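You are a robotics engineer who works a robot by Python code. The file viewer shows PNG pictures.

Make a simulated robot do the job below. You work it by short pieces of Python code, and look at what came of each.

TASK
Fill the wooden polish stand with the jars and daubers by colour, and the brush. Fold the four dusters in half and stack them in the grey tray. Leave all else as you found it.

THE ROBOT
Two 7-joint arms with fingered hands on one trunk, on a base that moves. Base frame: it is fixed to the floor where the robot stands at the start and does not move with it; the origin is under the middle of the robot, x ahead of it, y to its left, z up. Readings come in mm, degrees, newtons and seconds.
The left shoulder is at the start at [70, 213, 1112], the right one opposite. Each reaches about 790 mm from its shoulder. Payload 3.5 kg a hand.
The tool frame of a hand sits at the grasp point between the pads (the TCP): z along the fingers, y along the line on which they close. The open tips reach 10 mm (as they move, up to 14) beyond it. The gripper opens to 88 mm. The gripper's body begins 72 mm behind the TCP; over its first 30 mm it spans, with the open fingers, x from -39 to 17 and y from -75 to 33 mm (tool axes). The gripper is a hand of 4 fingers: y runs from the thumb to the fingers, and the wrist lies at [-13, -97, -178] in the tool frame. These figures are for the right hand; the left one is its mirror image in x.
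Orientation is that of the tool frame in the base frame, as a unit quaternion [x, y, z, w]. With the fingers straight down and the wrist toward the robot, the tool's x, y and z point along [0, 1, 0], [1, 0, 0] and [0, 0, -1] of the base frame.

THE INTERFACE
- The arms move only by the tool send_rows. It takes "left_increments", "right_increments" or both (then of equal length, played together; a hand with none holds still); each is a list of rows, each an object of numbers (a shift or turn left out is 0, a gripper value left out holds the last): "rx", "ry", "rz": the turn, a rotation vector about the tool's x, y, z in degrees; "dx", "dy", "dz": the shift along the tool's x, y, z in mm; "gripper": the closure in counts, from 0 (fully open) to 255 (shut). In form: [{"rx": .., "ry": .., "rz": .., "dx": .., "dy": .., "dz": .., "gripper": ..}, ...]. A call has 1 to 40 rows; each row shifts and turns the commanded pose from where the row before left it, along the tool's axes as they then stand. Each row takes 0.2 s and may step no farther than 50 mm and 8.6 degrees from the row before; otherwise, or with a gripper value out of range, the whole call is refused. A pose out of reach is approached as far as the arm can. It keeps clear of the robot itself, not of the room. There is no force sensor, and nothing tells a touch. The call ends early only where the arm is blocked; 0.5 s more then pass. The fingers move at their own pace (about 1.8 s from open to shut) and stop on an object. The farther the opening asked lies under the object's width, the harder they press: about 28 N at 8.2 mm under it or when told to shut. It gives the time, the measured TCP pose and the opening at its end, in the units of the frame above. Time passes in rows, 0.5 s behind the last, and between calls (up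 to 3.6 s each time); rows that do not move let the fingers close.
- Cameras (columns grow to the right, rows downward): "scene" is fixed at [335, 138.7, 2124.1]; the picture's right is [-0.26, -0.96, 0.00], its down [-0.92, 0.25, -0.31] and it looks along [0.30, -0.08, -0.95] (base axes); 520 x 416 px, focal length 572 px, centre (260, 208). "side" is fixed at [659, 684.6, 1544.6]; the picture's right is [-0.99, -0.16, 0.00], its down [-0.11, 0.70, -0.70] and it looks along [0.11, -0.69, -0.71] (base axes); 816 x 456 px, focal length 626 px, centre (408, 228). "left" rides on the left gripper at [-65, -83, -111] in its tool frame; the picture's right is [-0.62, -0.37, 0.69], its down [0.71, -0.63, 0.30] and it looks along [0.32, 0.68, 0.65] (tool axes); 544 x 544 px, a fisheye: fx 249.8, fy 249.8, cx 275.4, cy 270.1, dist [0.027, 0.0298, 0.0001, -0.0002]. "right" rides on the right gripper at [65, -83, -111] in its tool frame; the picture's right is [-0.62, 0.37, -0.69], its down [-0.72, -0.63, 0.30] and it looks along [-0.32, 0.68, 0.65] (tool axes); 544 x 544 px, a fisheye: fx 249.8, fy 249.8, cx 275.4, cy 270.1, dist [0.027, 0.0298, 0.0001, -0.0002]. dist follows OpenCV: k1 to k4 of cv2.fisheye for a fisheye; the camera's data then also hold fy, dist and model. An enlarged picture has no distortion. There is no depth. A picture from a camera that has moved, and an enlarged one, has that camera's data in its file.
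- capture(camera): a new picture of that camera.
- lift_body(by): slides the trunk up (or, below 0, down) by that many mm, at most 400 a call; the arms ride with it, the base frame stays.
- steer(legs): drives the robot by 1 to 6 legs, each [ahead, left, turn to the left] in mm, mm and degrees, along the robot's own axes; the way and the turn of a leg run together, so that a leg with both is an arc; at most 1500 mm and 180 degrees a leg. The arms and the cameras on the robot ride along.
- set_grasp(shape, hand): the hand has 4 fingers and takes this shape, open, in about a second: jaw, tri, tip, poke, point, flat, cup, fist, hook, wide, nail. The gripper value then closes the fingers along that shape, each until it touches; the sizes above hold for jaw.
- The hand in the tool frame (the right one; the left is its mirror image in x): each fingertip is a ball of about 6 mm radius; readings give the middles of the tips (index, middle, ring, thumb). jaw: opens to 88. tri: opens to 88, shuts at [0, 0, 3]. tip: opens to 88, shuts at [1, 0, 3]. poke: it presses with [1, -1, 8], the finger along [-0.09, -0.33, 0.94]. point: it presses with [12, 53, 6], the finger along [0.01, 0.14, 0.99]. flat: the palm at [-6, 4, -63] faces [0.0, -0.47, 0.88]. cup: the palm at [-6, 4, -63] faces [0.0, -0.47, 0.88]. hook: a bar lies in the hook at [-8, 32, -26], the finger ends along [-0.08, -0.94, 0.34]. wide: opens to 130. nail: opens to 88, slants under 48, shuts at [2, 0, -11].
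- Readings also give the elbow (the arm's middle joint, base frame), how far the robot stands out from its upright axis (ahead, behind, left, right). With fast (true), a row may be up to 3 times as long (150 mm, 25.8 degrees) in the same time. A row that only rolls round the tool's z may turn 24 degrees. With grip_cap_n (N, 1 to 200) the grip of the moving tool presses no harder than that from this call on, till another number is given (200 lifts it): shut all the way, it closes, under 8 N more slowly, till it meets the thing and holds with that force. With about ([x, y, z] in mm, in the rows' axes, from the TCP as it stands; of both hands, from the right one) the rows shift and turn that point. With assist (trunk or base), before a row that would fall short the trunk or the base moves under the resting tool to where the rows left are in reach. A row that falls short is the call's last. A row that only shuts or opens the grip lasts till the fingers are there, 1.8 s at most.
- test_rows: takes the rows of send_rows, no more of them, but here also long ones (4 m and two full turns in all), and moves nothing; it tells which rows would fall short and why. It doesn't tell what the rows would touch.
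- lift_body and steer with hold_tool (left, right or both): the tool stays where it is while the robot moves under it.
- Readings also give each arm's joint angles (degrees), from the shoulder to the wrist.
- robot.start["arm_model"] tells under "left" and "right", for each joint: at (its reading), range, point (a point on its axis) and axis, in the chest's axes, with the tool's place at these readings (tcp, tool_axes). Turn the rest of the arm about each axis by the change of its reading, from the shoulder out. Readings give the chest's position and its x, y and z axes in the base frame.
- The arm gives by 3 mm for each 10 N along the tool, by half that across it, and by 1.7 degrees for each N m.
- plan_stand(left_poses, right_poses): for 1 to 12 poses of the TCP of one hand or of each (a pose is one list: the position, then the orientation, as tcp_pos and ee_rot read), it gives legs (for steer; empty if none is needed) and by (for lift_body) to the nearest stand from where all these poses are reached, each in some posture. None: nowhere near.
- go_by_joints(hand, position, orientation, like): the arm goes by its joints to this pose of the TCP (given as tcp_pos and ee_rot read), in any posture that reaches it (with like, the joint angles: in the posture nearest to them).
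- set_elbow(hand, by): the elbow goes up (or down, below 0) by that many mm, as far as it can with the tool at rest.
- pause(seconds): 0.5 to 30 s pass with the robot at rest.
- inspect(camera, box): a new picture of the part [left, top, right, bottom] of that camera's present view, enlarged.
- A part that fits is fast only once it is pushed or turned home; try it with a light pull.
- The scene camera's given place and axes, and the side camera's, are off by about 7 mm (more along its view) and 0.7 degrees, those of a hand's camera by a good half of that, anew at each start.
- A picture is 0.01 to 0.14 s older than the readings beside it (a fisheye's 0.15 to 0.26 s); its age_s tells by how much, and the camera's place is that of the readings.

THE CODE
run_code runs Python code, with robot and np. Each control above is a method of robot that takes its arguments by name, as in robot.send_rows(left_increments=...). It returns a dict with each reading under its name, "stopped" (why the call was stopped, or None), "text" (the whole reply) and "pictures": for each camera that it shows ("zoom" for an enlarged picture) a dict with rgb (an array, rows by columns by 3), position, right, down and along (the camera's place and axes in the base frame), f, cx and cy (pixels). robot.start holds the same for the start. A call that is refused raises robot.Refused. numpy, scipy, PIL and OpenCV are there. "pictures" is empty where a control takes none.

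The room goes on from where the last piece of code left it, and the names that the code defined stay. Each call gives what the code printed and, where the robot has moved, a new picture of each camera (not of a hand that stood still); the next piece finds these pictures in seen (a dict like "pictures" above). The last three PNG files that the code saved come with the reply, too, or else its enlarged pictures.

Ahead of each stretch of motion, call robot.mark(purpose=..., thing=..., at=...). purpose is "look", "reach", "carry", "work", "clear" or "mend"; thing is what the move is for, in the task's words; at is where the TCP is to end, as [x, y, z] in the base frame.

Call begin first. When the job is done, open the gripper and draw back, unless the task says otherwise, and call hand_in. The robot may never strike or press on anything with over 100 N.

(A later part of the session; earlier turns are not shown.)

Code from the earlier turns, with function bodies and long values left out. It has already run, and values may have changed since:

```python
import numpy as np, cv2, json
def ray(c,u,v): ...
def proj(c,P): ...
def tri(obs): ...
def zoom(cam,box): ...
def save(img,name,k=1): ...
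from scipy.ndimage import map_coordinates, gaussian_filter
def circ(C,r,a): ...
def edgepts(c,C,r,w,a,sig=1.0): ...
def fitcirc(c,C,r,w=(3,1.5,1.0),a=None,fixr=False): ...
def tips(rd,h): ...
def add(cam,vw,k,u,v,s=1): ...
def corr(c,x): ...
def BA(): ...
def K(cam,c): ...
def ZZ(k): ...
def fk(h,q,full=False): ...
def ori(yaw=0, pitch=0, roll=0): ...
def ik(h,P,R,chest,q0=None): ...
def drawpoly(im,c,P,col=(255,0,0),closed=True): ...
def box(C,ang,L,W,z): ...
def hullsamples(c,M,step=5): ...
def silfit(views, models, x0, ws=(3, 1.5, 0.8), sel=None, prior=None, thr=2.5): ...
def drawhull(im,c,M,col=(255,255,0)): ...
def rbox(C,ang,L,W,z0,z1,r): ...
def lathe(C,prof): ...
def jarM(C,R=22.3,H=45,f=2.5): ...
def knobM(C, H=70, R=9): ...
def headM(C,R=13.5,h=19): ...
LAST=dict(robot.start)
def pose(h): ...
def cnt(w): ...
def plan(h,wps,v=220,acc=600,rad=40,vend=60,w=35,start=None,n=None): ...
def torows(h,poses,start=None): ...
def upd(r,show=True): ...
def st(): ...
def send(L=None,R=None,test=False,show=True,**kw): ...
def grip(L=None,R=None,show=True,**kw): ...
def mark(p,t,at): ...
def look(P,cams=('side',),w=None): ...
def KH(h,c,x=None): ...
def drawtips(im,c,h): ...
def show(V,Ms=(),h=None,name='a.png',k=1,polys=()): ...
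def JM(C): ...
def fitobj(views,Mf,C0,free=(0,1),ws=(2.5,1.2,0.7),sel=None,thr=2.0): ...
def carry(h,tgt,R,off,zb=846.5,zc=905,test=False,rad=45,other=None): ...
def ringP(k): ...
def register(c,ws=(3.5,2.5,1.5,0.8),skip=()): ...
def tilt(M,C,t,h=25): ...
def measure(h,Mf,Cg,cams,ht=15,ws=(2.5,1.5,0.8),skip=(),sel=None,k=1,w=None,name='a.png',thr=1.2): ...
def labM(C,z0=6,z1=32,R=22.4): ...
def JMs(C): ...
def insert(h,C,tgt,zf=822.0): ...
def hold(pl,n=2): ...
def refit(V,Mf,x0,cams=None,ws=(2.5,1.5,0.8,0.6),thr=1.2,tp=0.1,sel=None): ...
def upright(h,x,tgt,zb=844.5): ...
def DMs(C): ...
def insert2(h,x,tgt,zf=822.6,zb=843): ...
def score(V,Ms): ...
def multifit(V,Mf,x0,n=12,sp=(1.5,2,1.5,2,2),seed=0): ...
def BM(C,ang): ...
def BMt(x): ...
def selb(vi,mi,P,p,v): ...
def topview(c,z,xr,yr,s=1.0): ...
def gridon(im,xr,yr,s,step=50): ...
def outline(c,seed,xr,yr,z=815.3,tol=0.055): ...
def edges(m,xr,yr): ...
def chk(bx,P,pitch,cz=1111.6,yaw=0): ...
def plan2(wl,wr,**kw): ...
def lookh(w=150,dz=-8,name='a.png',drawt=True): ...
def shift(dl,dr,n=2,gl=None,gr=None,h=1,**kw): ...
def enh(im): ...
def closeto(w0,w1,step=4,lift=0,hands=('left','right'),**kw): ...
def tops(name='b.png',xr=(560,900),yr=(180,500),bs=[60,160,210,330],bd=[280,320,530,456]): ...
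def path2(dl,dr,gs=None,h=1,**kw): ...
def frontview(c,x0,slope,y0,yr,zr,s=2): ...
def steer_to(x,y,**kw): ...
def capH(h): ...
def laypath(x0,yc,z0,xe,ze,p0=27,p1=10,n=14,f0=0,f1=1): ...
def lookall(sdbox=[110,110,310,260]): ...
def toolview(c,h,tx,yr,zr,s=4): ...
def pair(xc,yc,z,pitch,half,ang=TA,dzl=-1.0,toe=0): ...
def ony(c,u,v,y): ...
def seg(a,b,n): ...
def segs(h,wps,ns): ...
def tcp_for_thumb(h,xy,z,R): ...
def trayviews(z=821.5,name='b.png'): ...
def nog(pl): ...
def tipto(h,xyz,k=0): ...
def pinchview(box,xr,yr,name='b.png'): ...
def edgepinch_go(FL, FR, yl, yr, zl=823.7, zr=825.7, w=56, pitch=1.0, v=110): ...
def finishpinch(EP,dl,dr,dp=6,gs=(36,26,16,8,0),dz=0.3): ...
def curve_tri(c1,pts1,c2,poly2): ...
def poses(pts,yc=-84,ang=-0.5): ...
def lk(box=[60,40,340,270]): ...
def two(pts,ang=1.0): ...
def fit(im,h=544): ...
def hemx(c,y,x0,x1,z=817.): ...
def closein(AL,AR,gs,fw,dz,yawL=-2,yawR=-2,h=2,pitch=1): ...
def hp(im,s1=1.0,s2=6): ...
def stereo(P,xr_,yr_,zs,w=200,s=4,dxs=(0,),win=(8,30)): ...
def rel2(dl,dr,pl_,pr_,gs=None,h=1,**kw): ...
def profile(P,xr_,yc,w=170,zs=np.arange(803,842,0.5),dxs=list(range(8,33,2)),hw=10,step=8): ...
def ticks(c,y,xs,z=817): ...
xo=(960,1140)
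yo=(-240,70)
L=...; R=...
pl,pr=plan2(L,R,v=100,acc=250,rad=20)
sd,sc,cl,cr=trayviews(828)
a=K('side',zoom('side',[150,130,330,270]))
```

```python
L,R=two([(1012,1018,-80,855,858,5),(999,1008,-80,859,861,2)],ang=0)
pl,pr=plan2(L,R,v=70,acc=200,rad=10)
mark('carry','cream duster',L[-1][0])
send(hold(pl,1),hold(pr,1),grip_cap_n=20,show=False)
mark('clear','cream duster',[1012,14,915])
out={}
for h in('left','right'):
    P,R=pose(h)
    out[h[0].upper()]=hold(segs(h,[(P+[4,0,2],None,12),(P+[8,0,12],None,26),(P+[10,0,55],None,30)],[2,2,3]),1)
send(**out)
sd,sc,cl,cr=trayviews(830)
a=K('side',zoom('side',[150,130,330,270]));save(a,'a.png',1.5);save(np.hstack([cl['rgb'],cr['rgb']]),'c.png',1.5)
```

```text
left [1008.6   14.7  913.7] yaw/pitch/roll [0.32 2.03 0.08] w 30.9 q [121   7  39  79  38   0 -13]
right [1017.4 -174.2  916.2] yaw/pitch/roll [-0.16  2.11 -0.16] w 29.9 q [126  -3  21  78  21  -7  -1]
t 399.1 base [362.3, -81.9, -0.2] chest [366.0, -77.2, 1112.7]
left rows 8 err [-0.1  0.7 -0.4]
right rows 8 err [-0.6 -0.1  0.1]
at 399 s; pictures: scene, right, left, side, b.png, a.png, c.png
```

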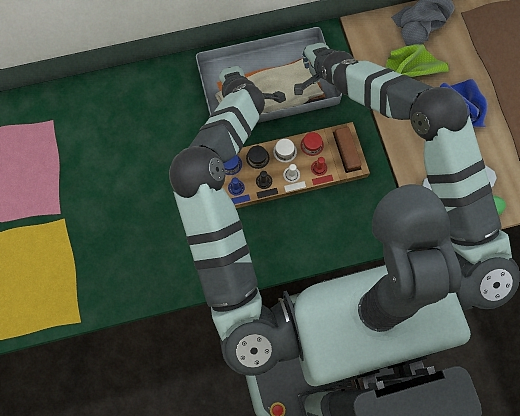

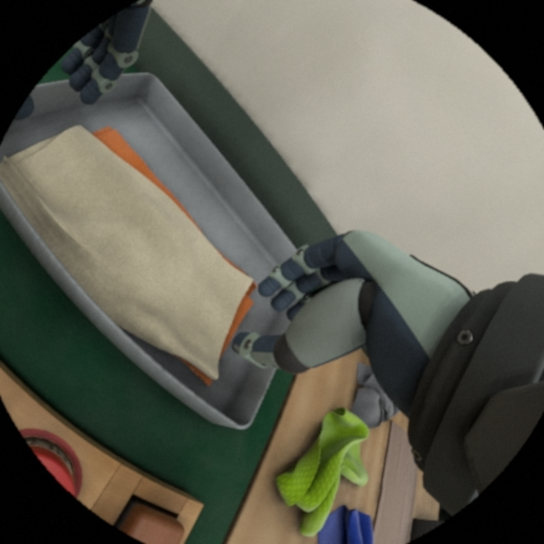

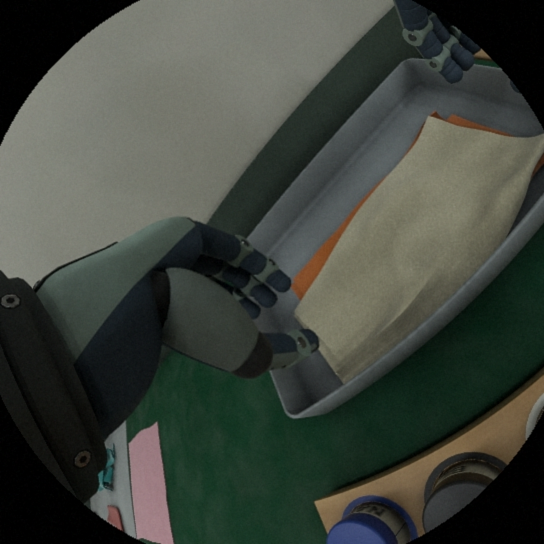

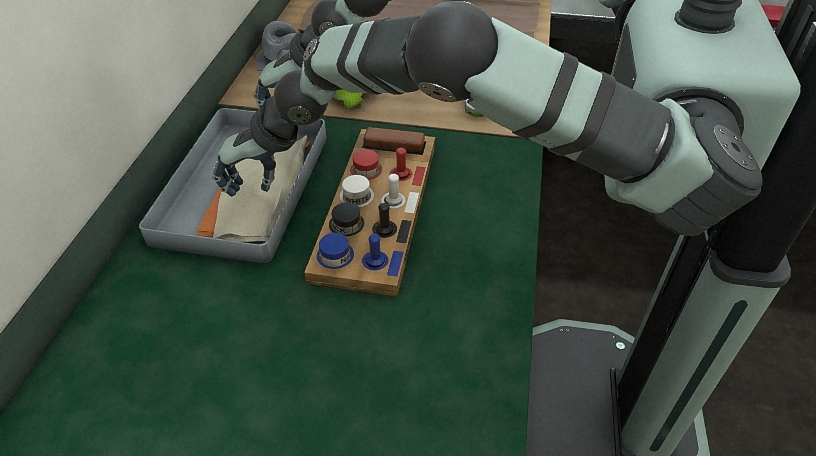

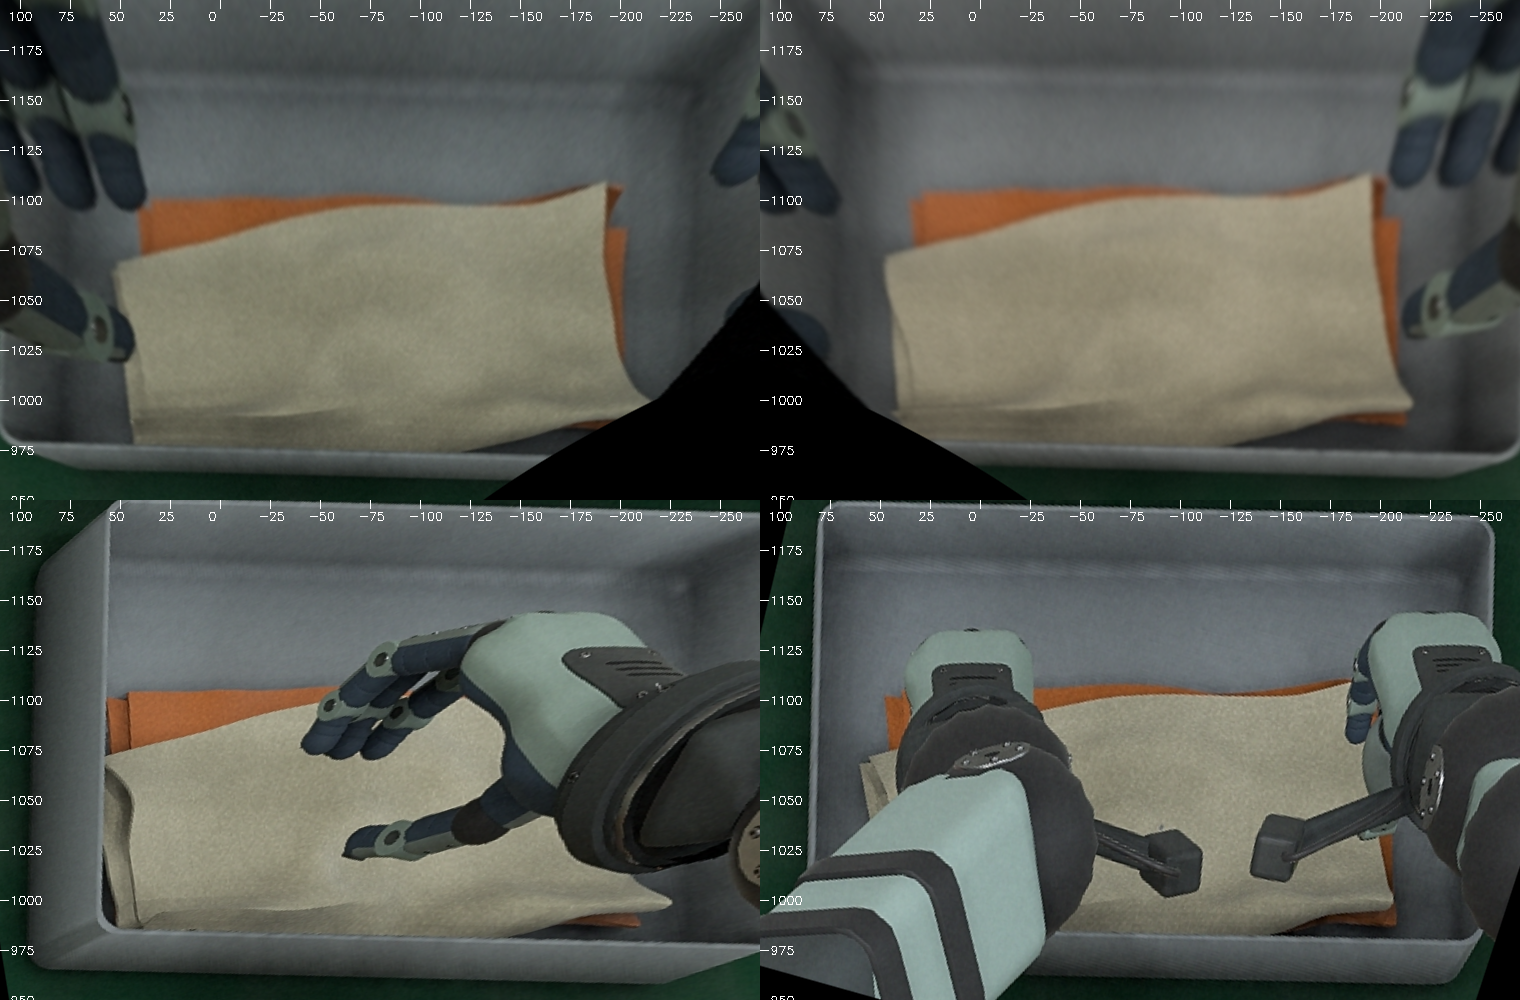

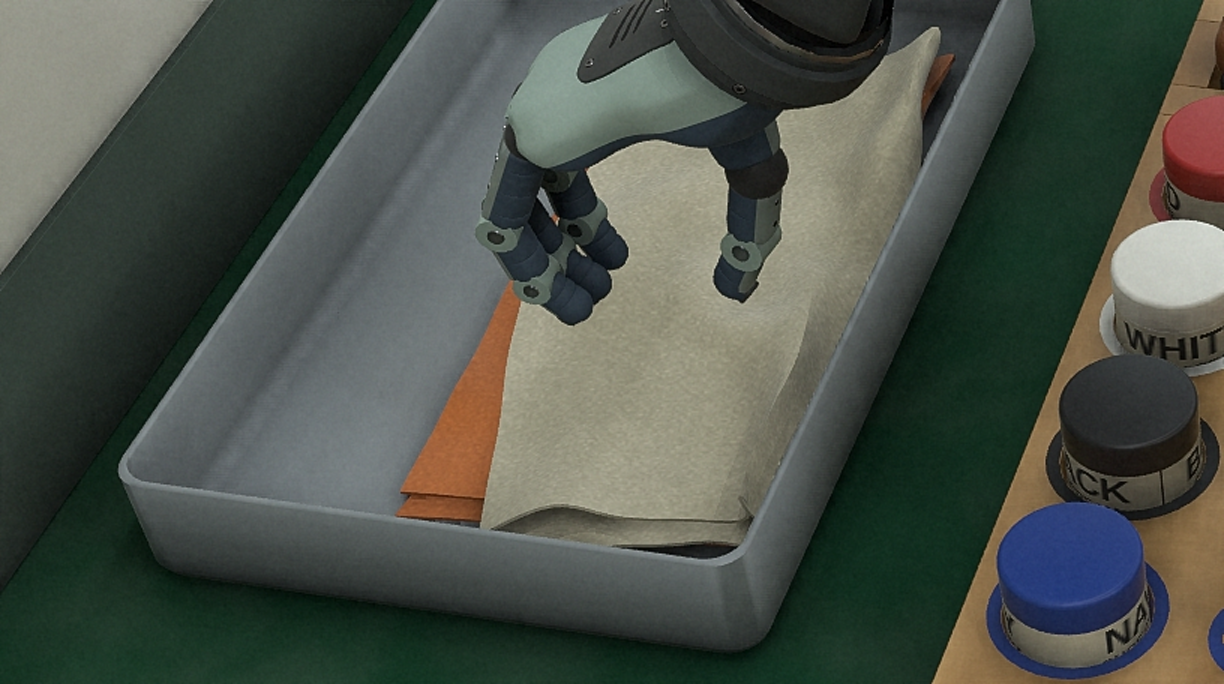

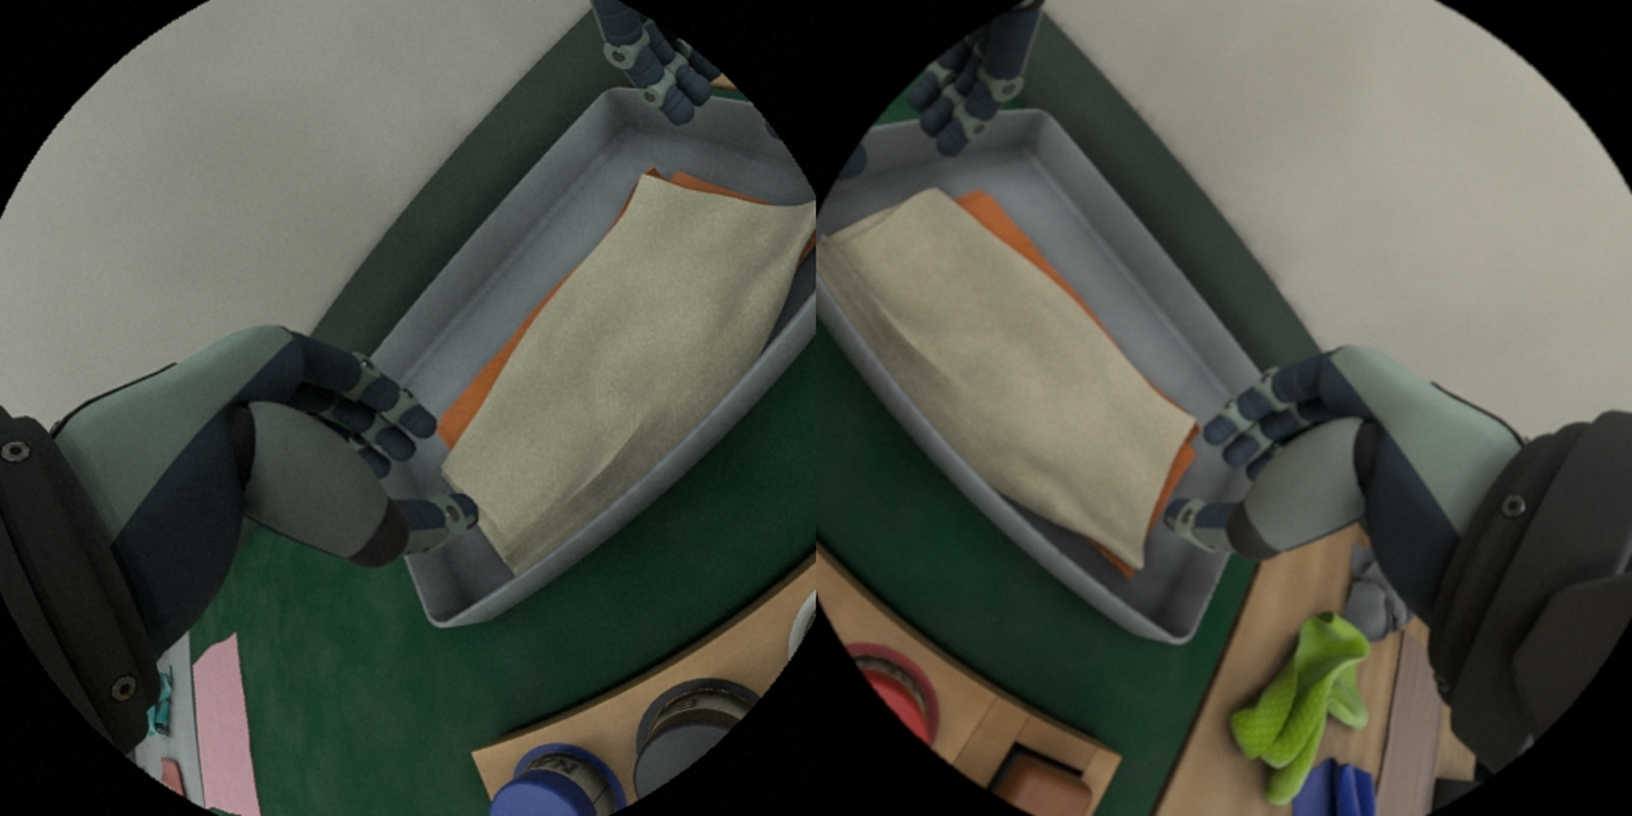

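```python
print('nose R',tri([(cr,(1142-816)/1.5,568/1.5),(a,935/1.5,30/1.5)]))
print('corner R',tri([(cr,(1196-816)/1.5,425/1.5),(cl,641/1.5,175/1.5)]))
VR=look(np.array([1060,-195,830]),('right',),w={'right':170})['right'];VL=look(np.array([1010,10,830]),('left',),w={'left':170})['left']
save(np.hstack([VL['rgb'],VR['rgb']]),'c.png',1.5)
sp=K('scene',zoom('scene',[0,105,150,225]));sy=K('scene',zoom('scene',[0,210,165,342]))
xp=(570,1160);yp=(440,780)
save(np.hstack([gridon(topview(c,817,xp,yp,1.5),xp,yp,1.5,50) for c in (sp,sy)]),'b.png',1)
```

```text
nose R (array([ 993.73, -210.1 ,  840.7 ]), [0.1, 0.1])
corner R (array([1127.6 , -205.59,  811.08]), [0.6, 0.6])
at 399 s; pictures: c.png, b.png
```

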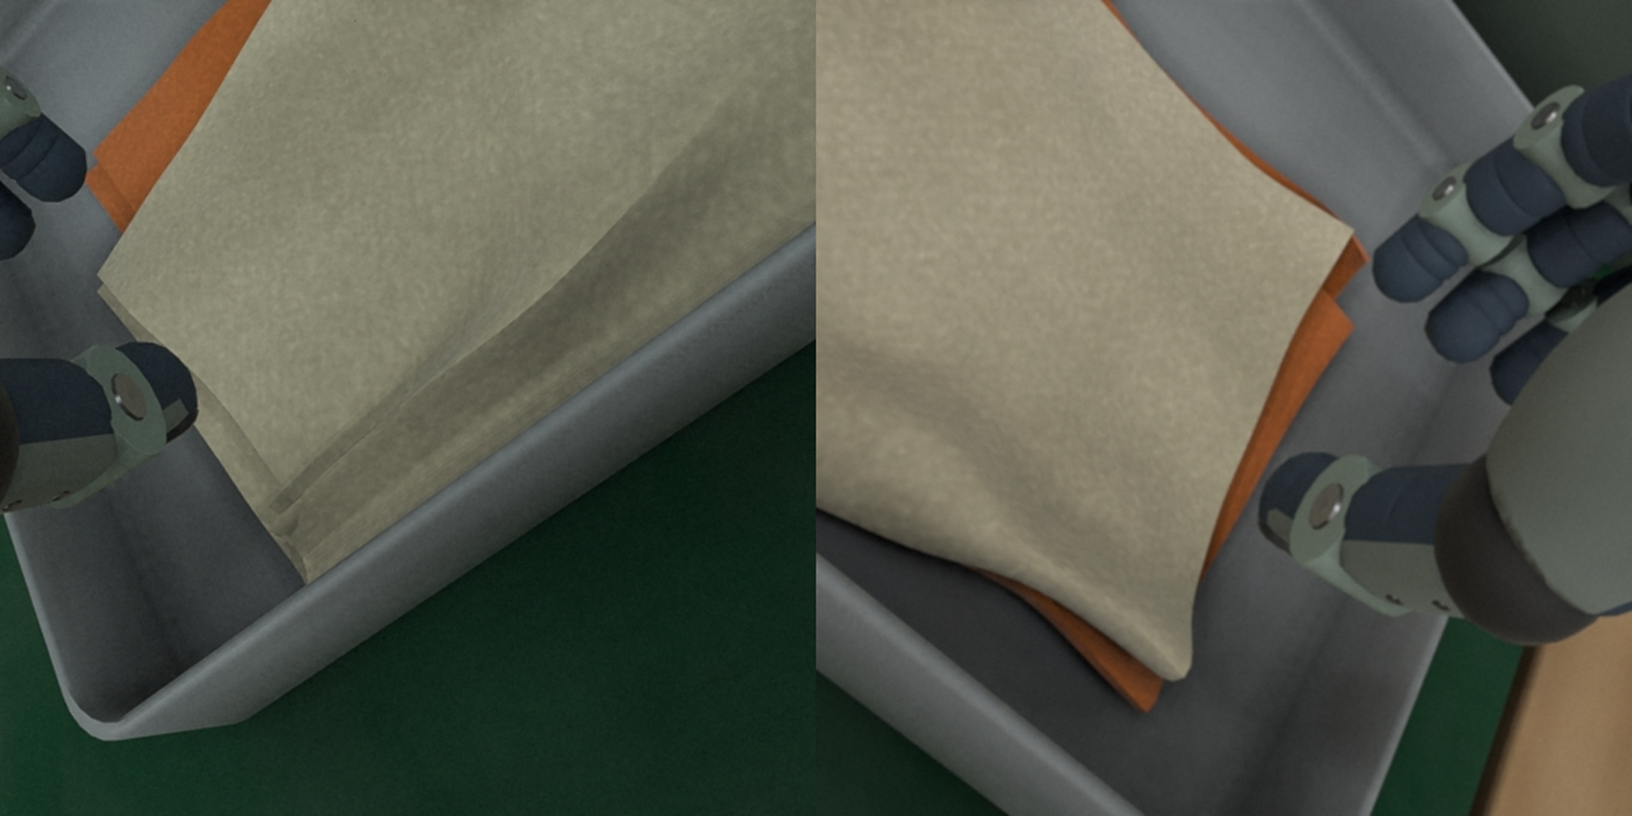

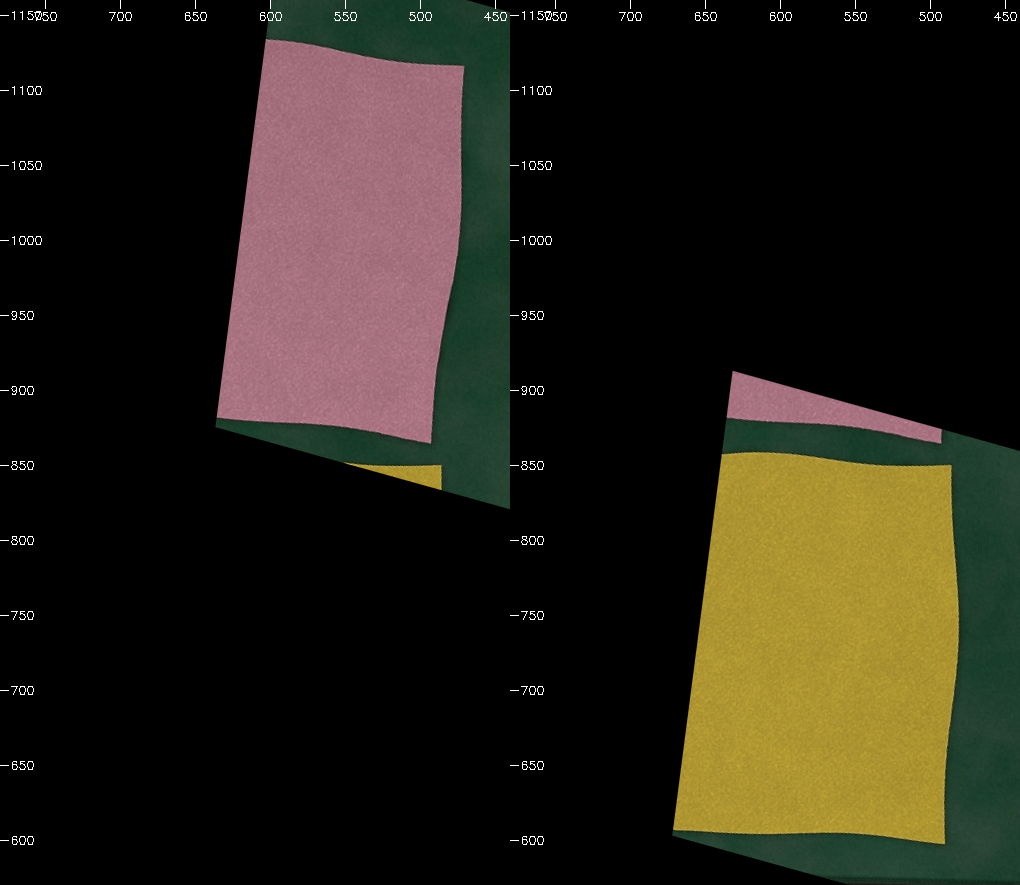

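```python
def hmap(A,B,xr_,yr_,zs,s=2.5,dxs=range(-15,16,1),win=7):
    best=None
    TA=[hp(topview(A,z,xr_,yr_,s),1.0,5) for z in zs];TB=[hp(topview(B,z,xr_,yr_,s),1.0,5) for z in zs]
    f=lambda m:cv2.GaussianBlur(m,(0,0),win)
    sc_=[]
    for dx in dxs:
        Cc=np.array([f(a_*np.roll(b_,dx,0))/np.sqrt(f(a_*a_)*f(np.roll(b_,dx,0)**2)+1e-6) for a_,b_ in zip(TA,TB)])
        m=Cc.max(0).mean();sc_.append(m)
        if best is None or m>best[0]: best=(m,dx,Cc)
    return best
A=look(np.array([1060,-150,828]),('right',),w={'right':230})['right'];B=K('side',zoom('side',[225,132,315,190]))
xh=(985,1120);yh=(-205,-90);zs=np.arange(815,850,0.5)
m,dx,Cc=hmap(A,B,xh,yh,zs,s=2,dxs=range(-10,11,2),win=7);print(m,dx)
Hh=zs[Cc.argmax(0)];Q=Cc.max(0)
im=cv2.applyColorMap(np.clip((Hh-818)/24*255,0,255).astype(np.uint8),cv2.COLORMAP_JET)[:,:,::-1].copy();im[Q<0.35]=0
save(np.hstack([gridon(im,xh,yh,2,20),topview(A,828,xh,yh,2),topview(B,828,xh,yh,2)]),'b.png',2.2);save(B,'a.png',1.5)
```

```text
0.37971392 -2
at 399 s; pictures: b.png, a.png
```

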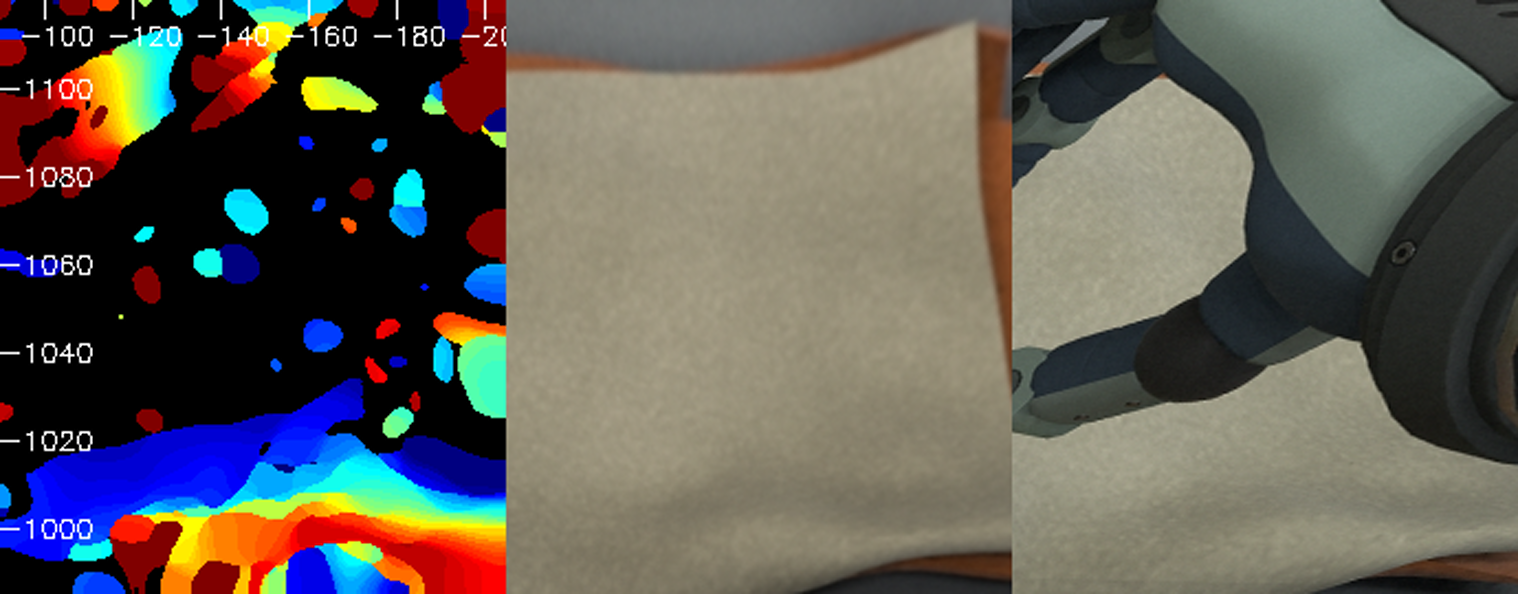

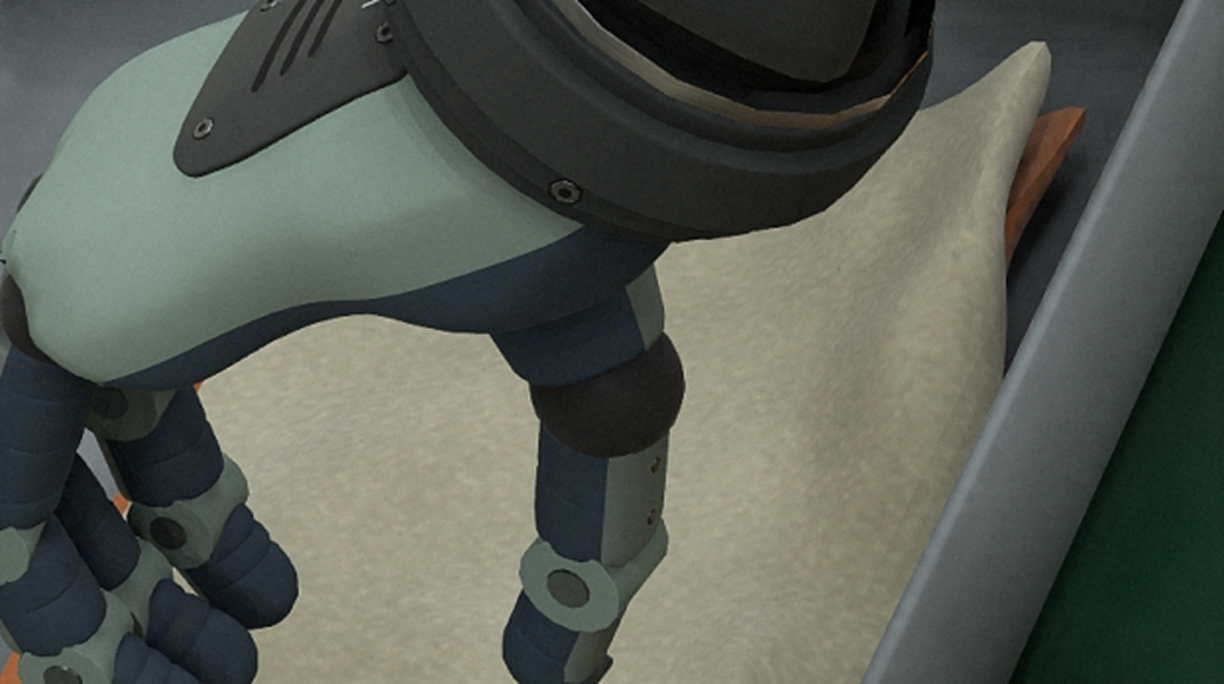

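```python
mark('reach','pink duster',[978,698,914])
steer_to(330,602)
cl,cr=capH('left'),capH('right');sc=K('scene',zoom('scene',[0,105,150,225]))
xp=(830,1170);yp=(440,780)
save(np.hstack([gridon(topview(c,817,xp,yp,1.6),xp,yp,1.6,25) for c in (sc,cl,cr)]),'b.png',1)
so=K('scene',zoom('scene',[210,40,335,140]));sdo=K('side',zoom('side',[185,130,320,255]))
save(np.hstack([gridon(topview(c,827,xo,yo,2.6),xo,yo,2.6,20) for c in (so,sdo)]),'c.png',1)
s3=K('side',zoom('side',[185,130,325,255]));save(s3,'a.png',1.5)
```

```text
left [978.  682.1 914.4] yaw/pitch/roll [0.32 2.03 0.24] w 31.5 q [121   6  39  79  38   0 -13]
right [987.  494.4 915.4] yaw/pitch/roll [-0.16  2.11 -0.16] w 29.9 q [125  -4  21  78  21  -7  -1]
t 403.0 base [335.6, 590.6, -0.4] chest [334.9, 590.3, 1112.8]
at 403 s; pictures: scene, right, left, side, b.png, c.png, a.png
```

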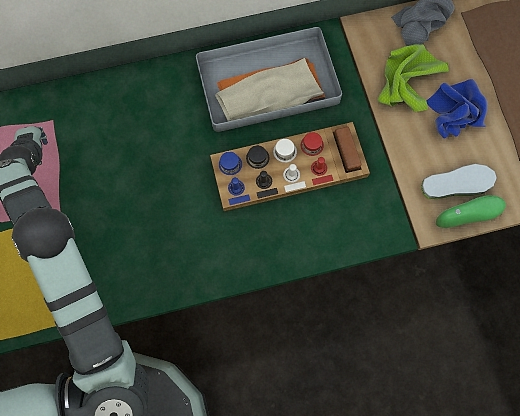

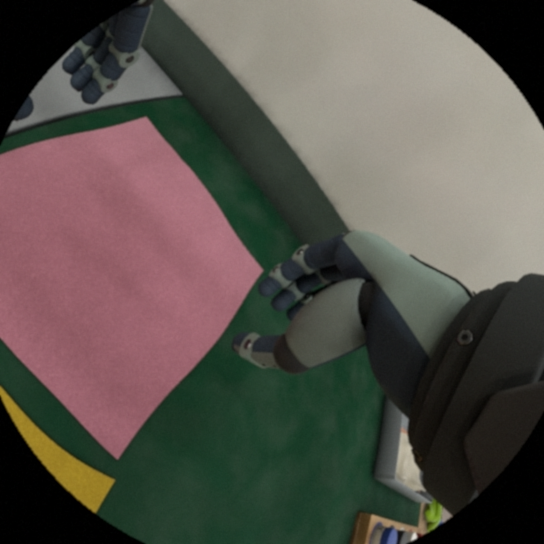

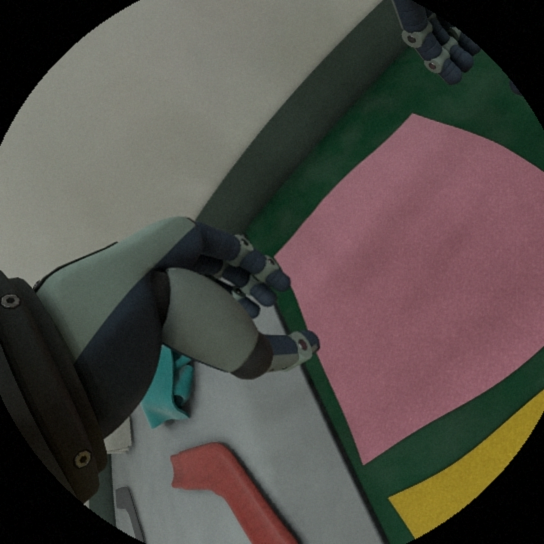

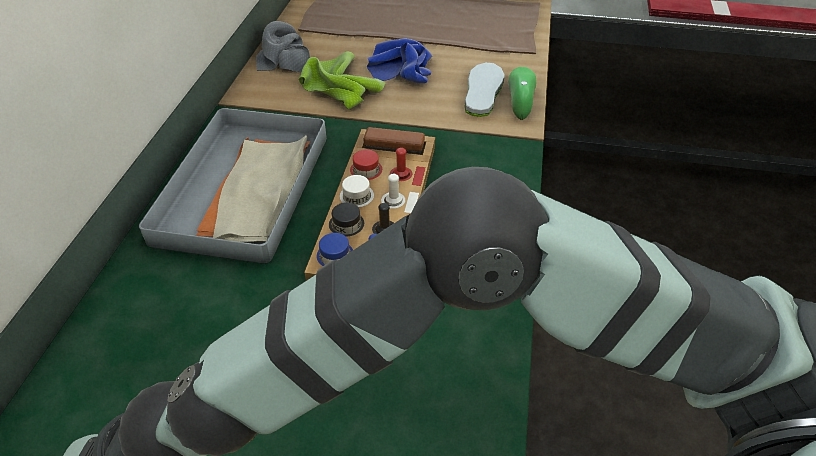

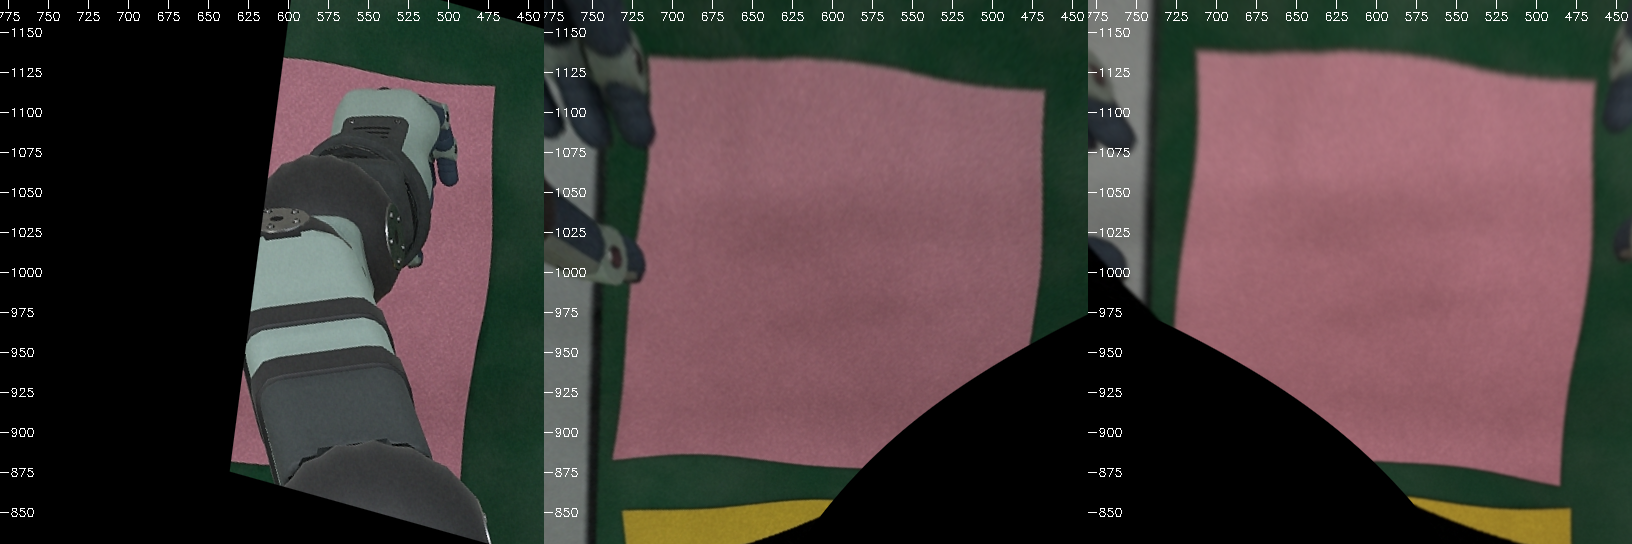

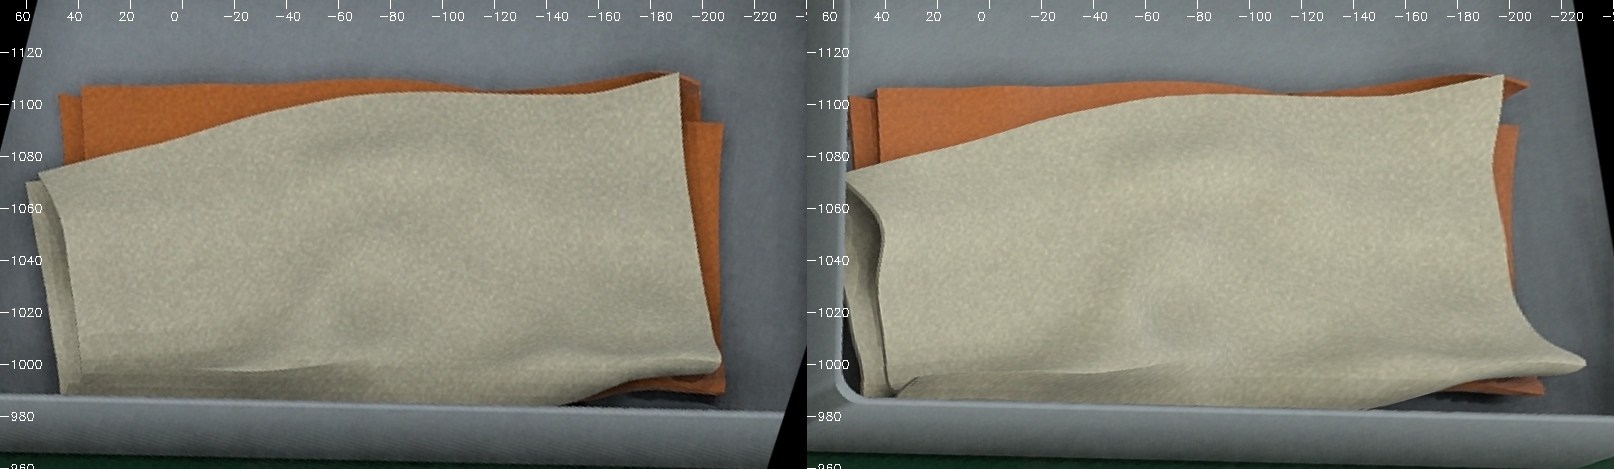

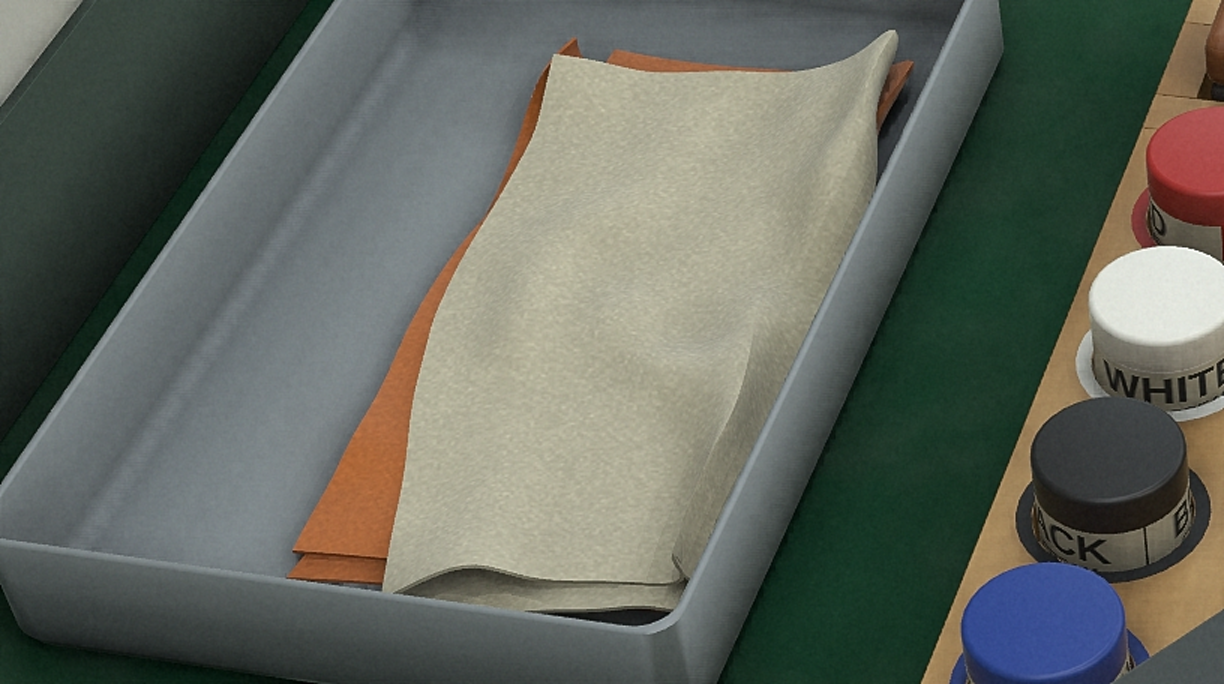

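```python
YW=-4.5;u=np.array([np.cos(np.radians(YW)),np.sin(np.radians(YW)),0])
PL=np.array([1019,694,833.]);PR=np.array([1004,496,834.5])
mark('reach','pink duster',PL)
RL,RR=ori(YW,0.5),ori(YW,0)
pl,pr=plan2([(PL+[0,0,22],RL,49),(PL,RL,49)],[(PR+[0,0,22],RR,49),(PR,RR,49)],v=150,acc=350,rad=15)
send(hold(pl,2),hold(pr,2))
def edge_along(c,P0,u,s0,s1,z=817.):
    s=np.arange(s0,s1,0.5);P=np.c_[P0[0]+u[0]*s,P0[1]+u[1]*s,np.full(len(s),z)];p=proj(c,P)
    im=cv2.GaussianBlur(c['rgb'].astype(np.float32),(0,0),0.8)
    v=cv2.remap(im,(p[:,0]-.5).reshape(1,-1).astype(np.float32),(p[:,1]-.5).reshape(1,-1).astype(np.float32),cv2.INTER_LINEAR)[0][:,0]
    g=np.abs(np.gradient(gaussian_filter(v,2)));k=np.argmax(g);return float(s[k]),round(float(g[k]),1)
xp=(840,1160);yp=(440,760)
sc,cl,cr=pinchview([0,105,150,225],xp,yp)
for h,c in(('left',cl),('right',cr)):
    T=tips(LAST,h);print(h,T.round(1).tolist(),'hem',edge_along(c,T[3],u,-120,-85),'far',[edge_along(c,T[3]+[0,(-1 if h=='left' else 1)*d,0],u,130,170) for d in(15,25)])
save(np.hstack([cl['rgb'],cr['rgb']]),'c.png',1.5)
```

```text
left [1019.1  695.7  832.9] yaw/pitch/roll [-4.46  0.41 -0.07] w 47.1 q [106   4  33  60  27  -5 -22]
right [1003.8  497.3  834.5] yaw/pitch/roll [-4.21  0.08  0.08] w 46.8 q [111  -7  19  65  22  -7   1]
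t 405.2 base [335.6, 590.7, -0.4] chest [335.0, 591.9, 1112.5]
left rows 9 err [ 0.1  1.7 -0.1]
right rows 9 err [-0.2  1.3  0. ]
left [[1048.2, 688.5, 829.7], [1050.1, 702.3, 830.1], [1051.8, 715.9, 833.8], [988.4, 698.7, 829.9]] hem (-102.0, 24.3) far [(144.5, 9.2), (145.5, 9.2)]
right [[1033.9, 499.9, 831.5], [1033.4, 484.9, 831.7], [1033.0, 472.3, 834.3], [973.0, 498.2, 832.5]] hem (-105.0, 18.6) far [(148.5, 9.1), (149.5, 9.1)]
at 405 s; pictures: scene, right, left, side, b.png, c.png
```

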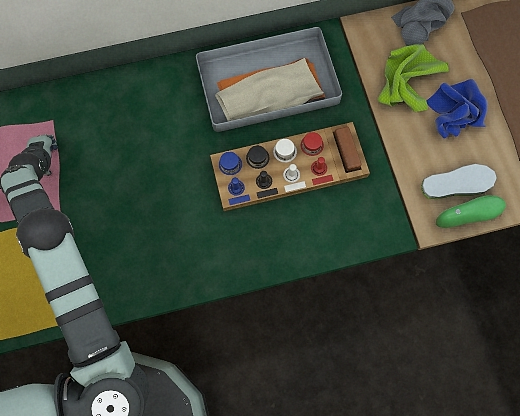

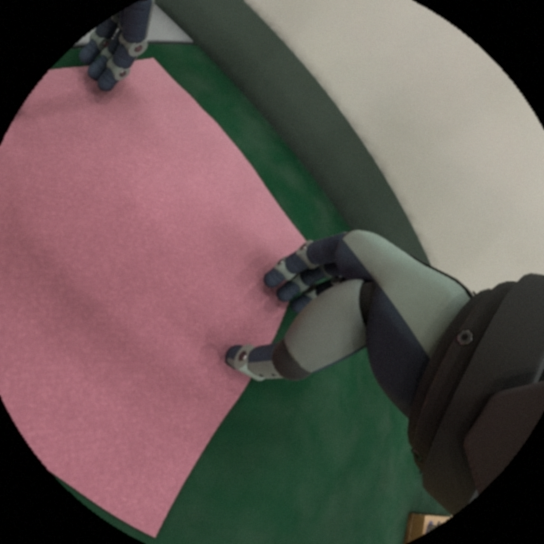

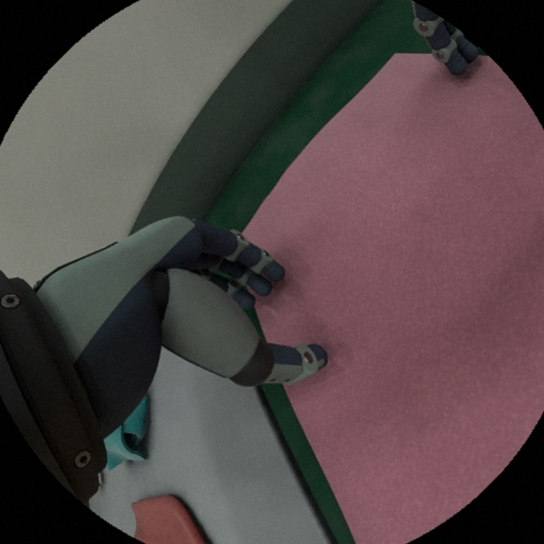

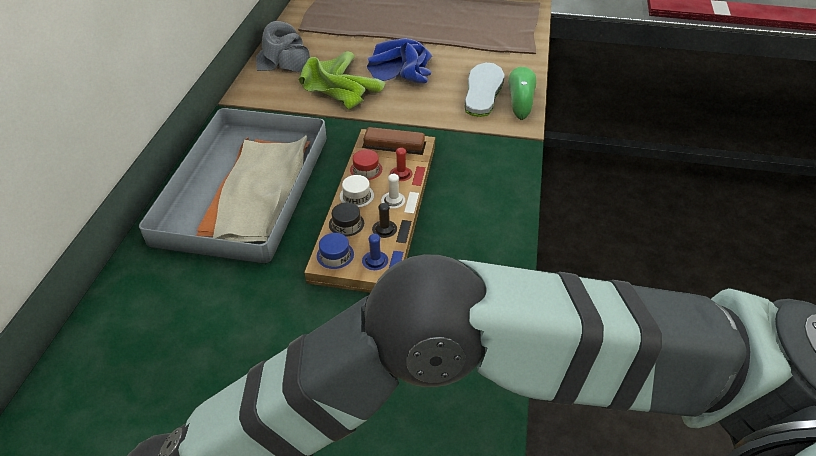

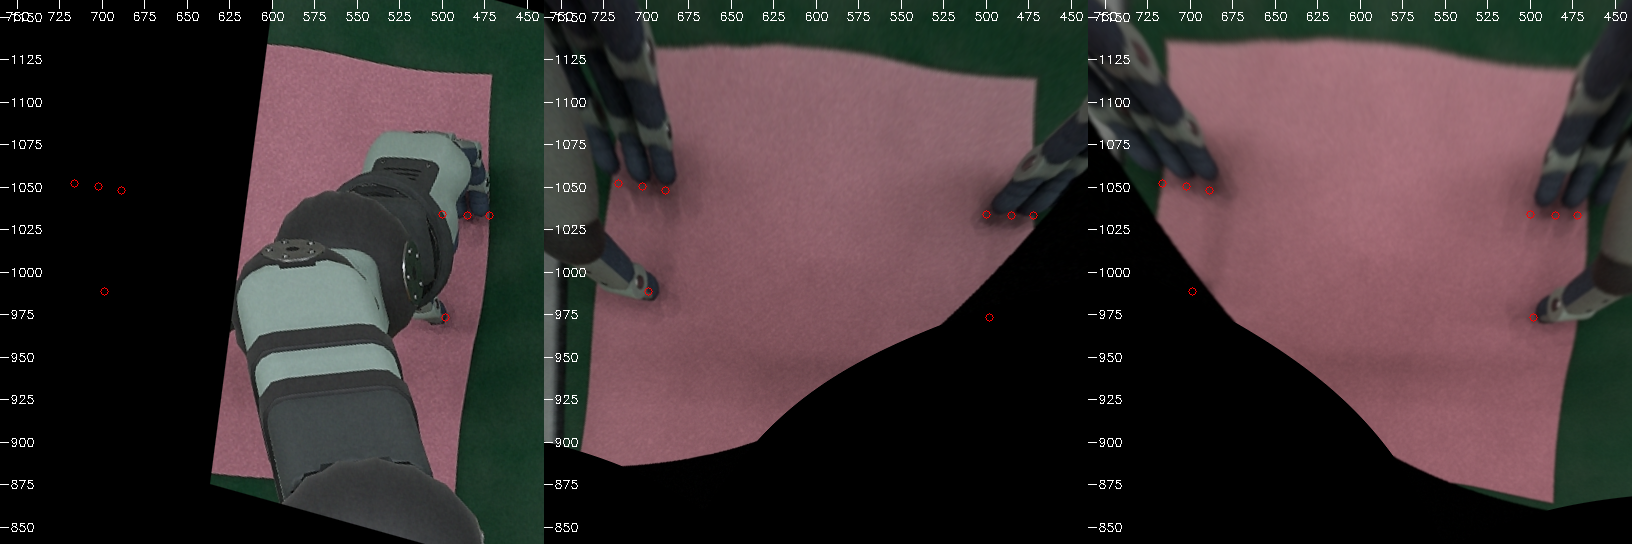

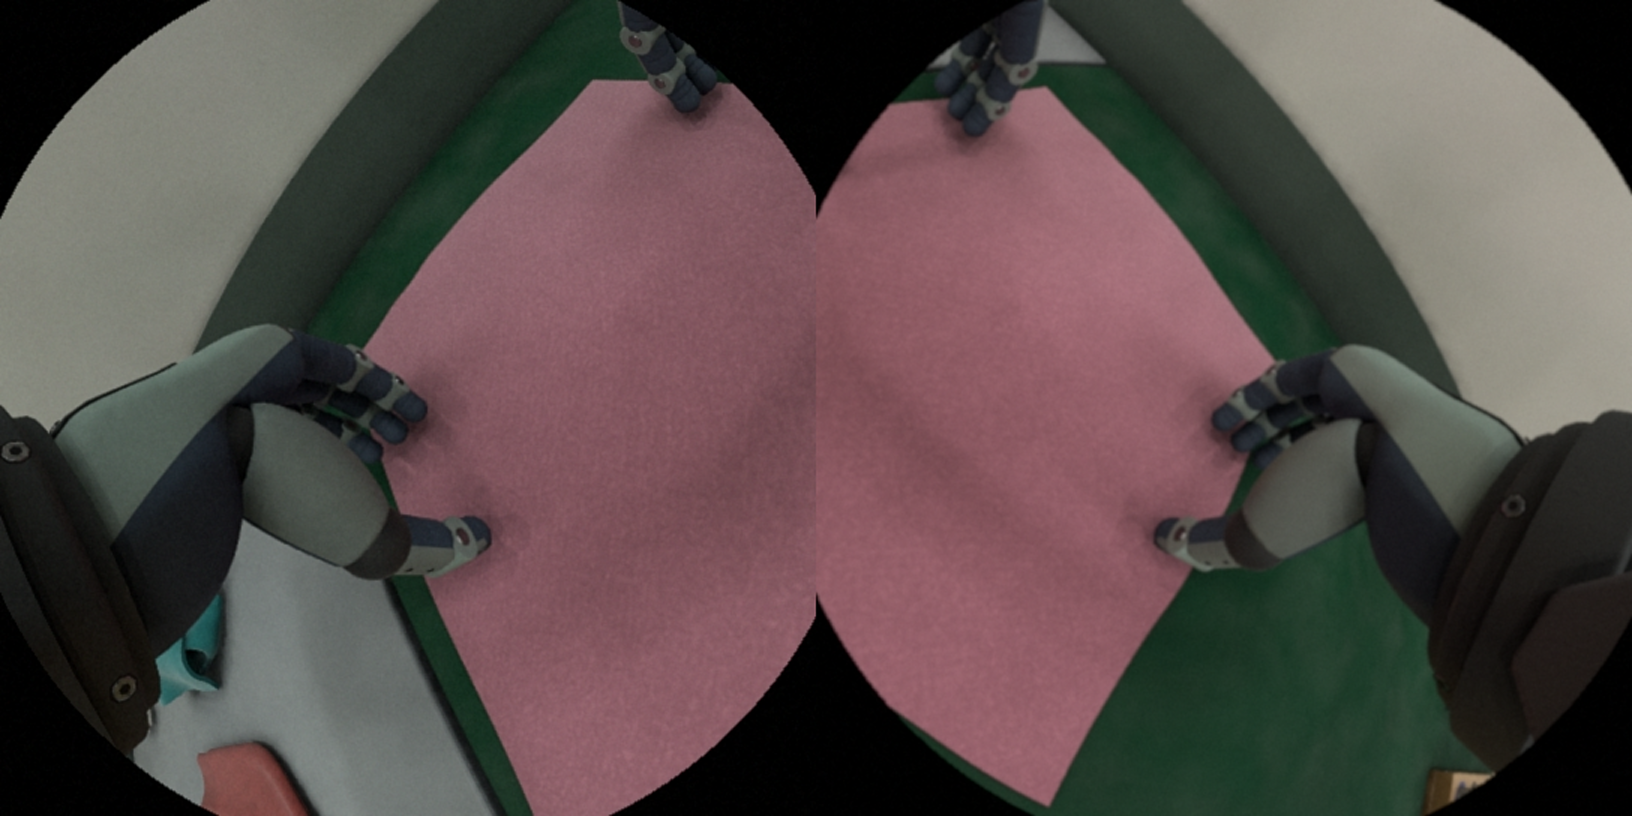

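```python
mark('reach','pink duster',[1027,692,824])
path2([[0.5,-3,-4],[0.5,-3,-8.9]],[[-2,1,-4],[-2,1,-8.8]],h=1)
for h in('left','right'): print(tips(LAST,h).round(1).tolist())
T0={h:tips(LAST,h) for h in('left','right')}
gs=[45,41.5,38,34.5,31];f=np.array([1.6,3.2,4.8,6.4,8.])
rel2([u*x for x in f],[u*x for x in f],f*0.1,f*0.1,gs=gs,h=2,grip_cap_n=20)
sc,cl,cr=pinchview([0,105,150,225],xp,yp)
for h,c in(('left',cl),('right',cr)):
    T=tips(LAST,h);print(h,T.round(1).tolist(),'thumb moved',(T[3]-T0[h][3]).round(1),'hem',edge_along(c,T[3],u,-115,-80),'far',[edge_along(c,T[3]+[0,(-1 if h=='left' else 1)*d,0],u,105,160) for d in(15,25)])
V=lookh(w=150,dz=-6,name='c.png',drawt=False)
```

```text
left [1019.3  691.9  826.4] yaw/pitch/roll [-4.46  0.49 -0.14] w 48.1 q [104   3  33  58  27  -5 -22]
right [1002.2  497.9  828.5] yaw/pitch/roll [-4.3   0.24  0.09] w 47.8 q [110  -7  18  65  22  -7   2]
t 406.3 base [335.6, 590.7, -0.4] chest [333.9, 591.7, 1113.1]
left rows 3 err [-0.3 -0.8  2.4]
right rows 3 err [ 0.4 -0.4  2.8]
[[1048.4, 684.7, 823.3], [1050.7, 698.1, 823.5], [1052.0, 712.1, 827.3], [988.4, 694.2, 823.4]]
[[1032.3, 500.5, 825.6], [1031.1, 487.0, 825.4], [1031.4, 472.8, 828.4], [972.1, 500.5, 826.6]]
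left [1028.4  691.5  826.5] yaw/pitch/roll [-4.45  1.39 -0.35] w 30.7 q [103   2  33  56  26  -6 -23]
right [1011.4  497.5  828.7] yaw/pitch/roll [-4.3   1.22 -0.04] w 31.7 q [109  -8  18  62  22  -7   1]
t 408.1 base [335.6, 590.7, -0.4] chest [334.7, 592.0, 1112.8]
left rows 7 err [1.12 0.23 0.1 ]
right rows 7 err [1.22 0.23 0.2 ]
left [[1049.2, 684.5, 823.1], [1052.1, 699.2, 824.4], [1051.4, 712.5, 827.4], [1006.7, 692.8, 823.8]] thumb moved [18.3 -1.4  0.3] hem (-108.0, 24.2) far [(126.5, 9.3), (127.0, 8.9)]
right [[1033.6, 500.2, 826.4], [1033.7, 486.1, 826.7], [1030.9, 472.5, 828.9], [990.2, 499.1, 826.5]] thumb moved [18.1 -1.4 -0. ] hem (-100.5, 20.8) far [(132.0, 9.7), (133.5, 9.6)]
at 408 s; pictures: scene, right, left, side, b.png, c.png
```

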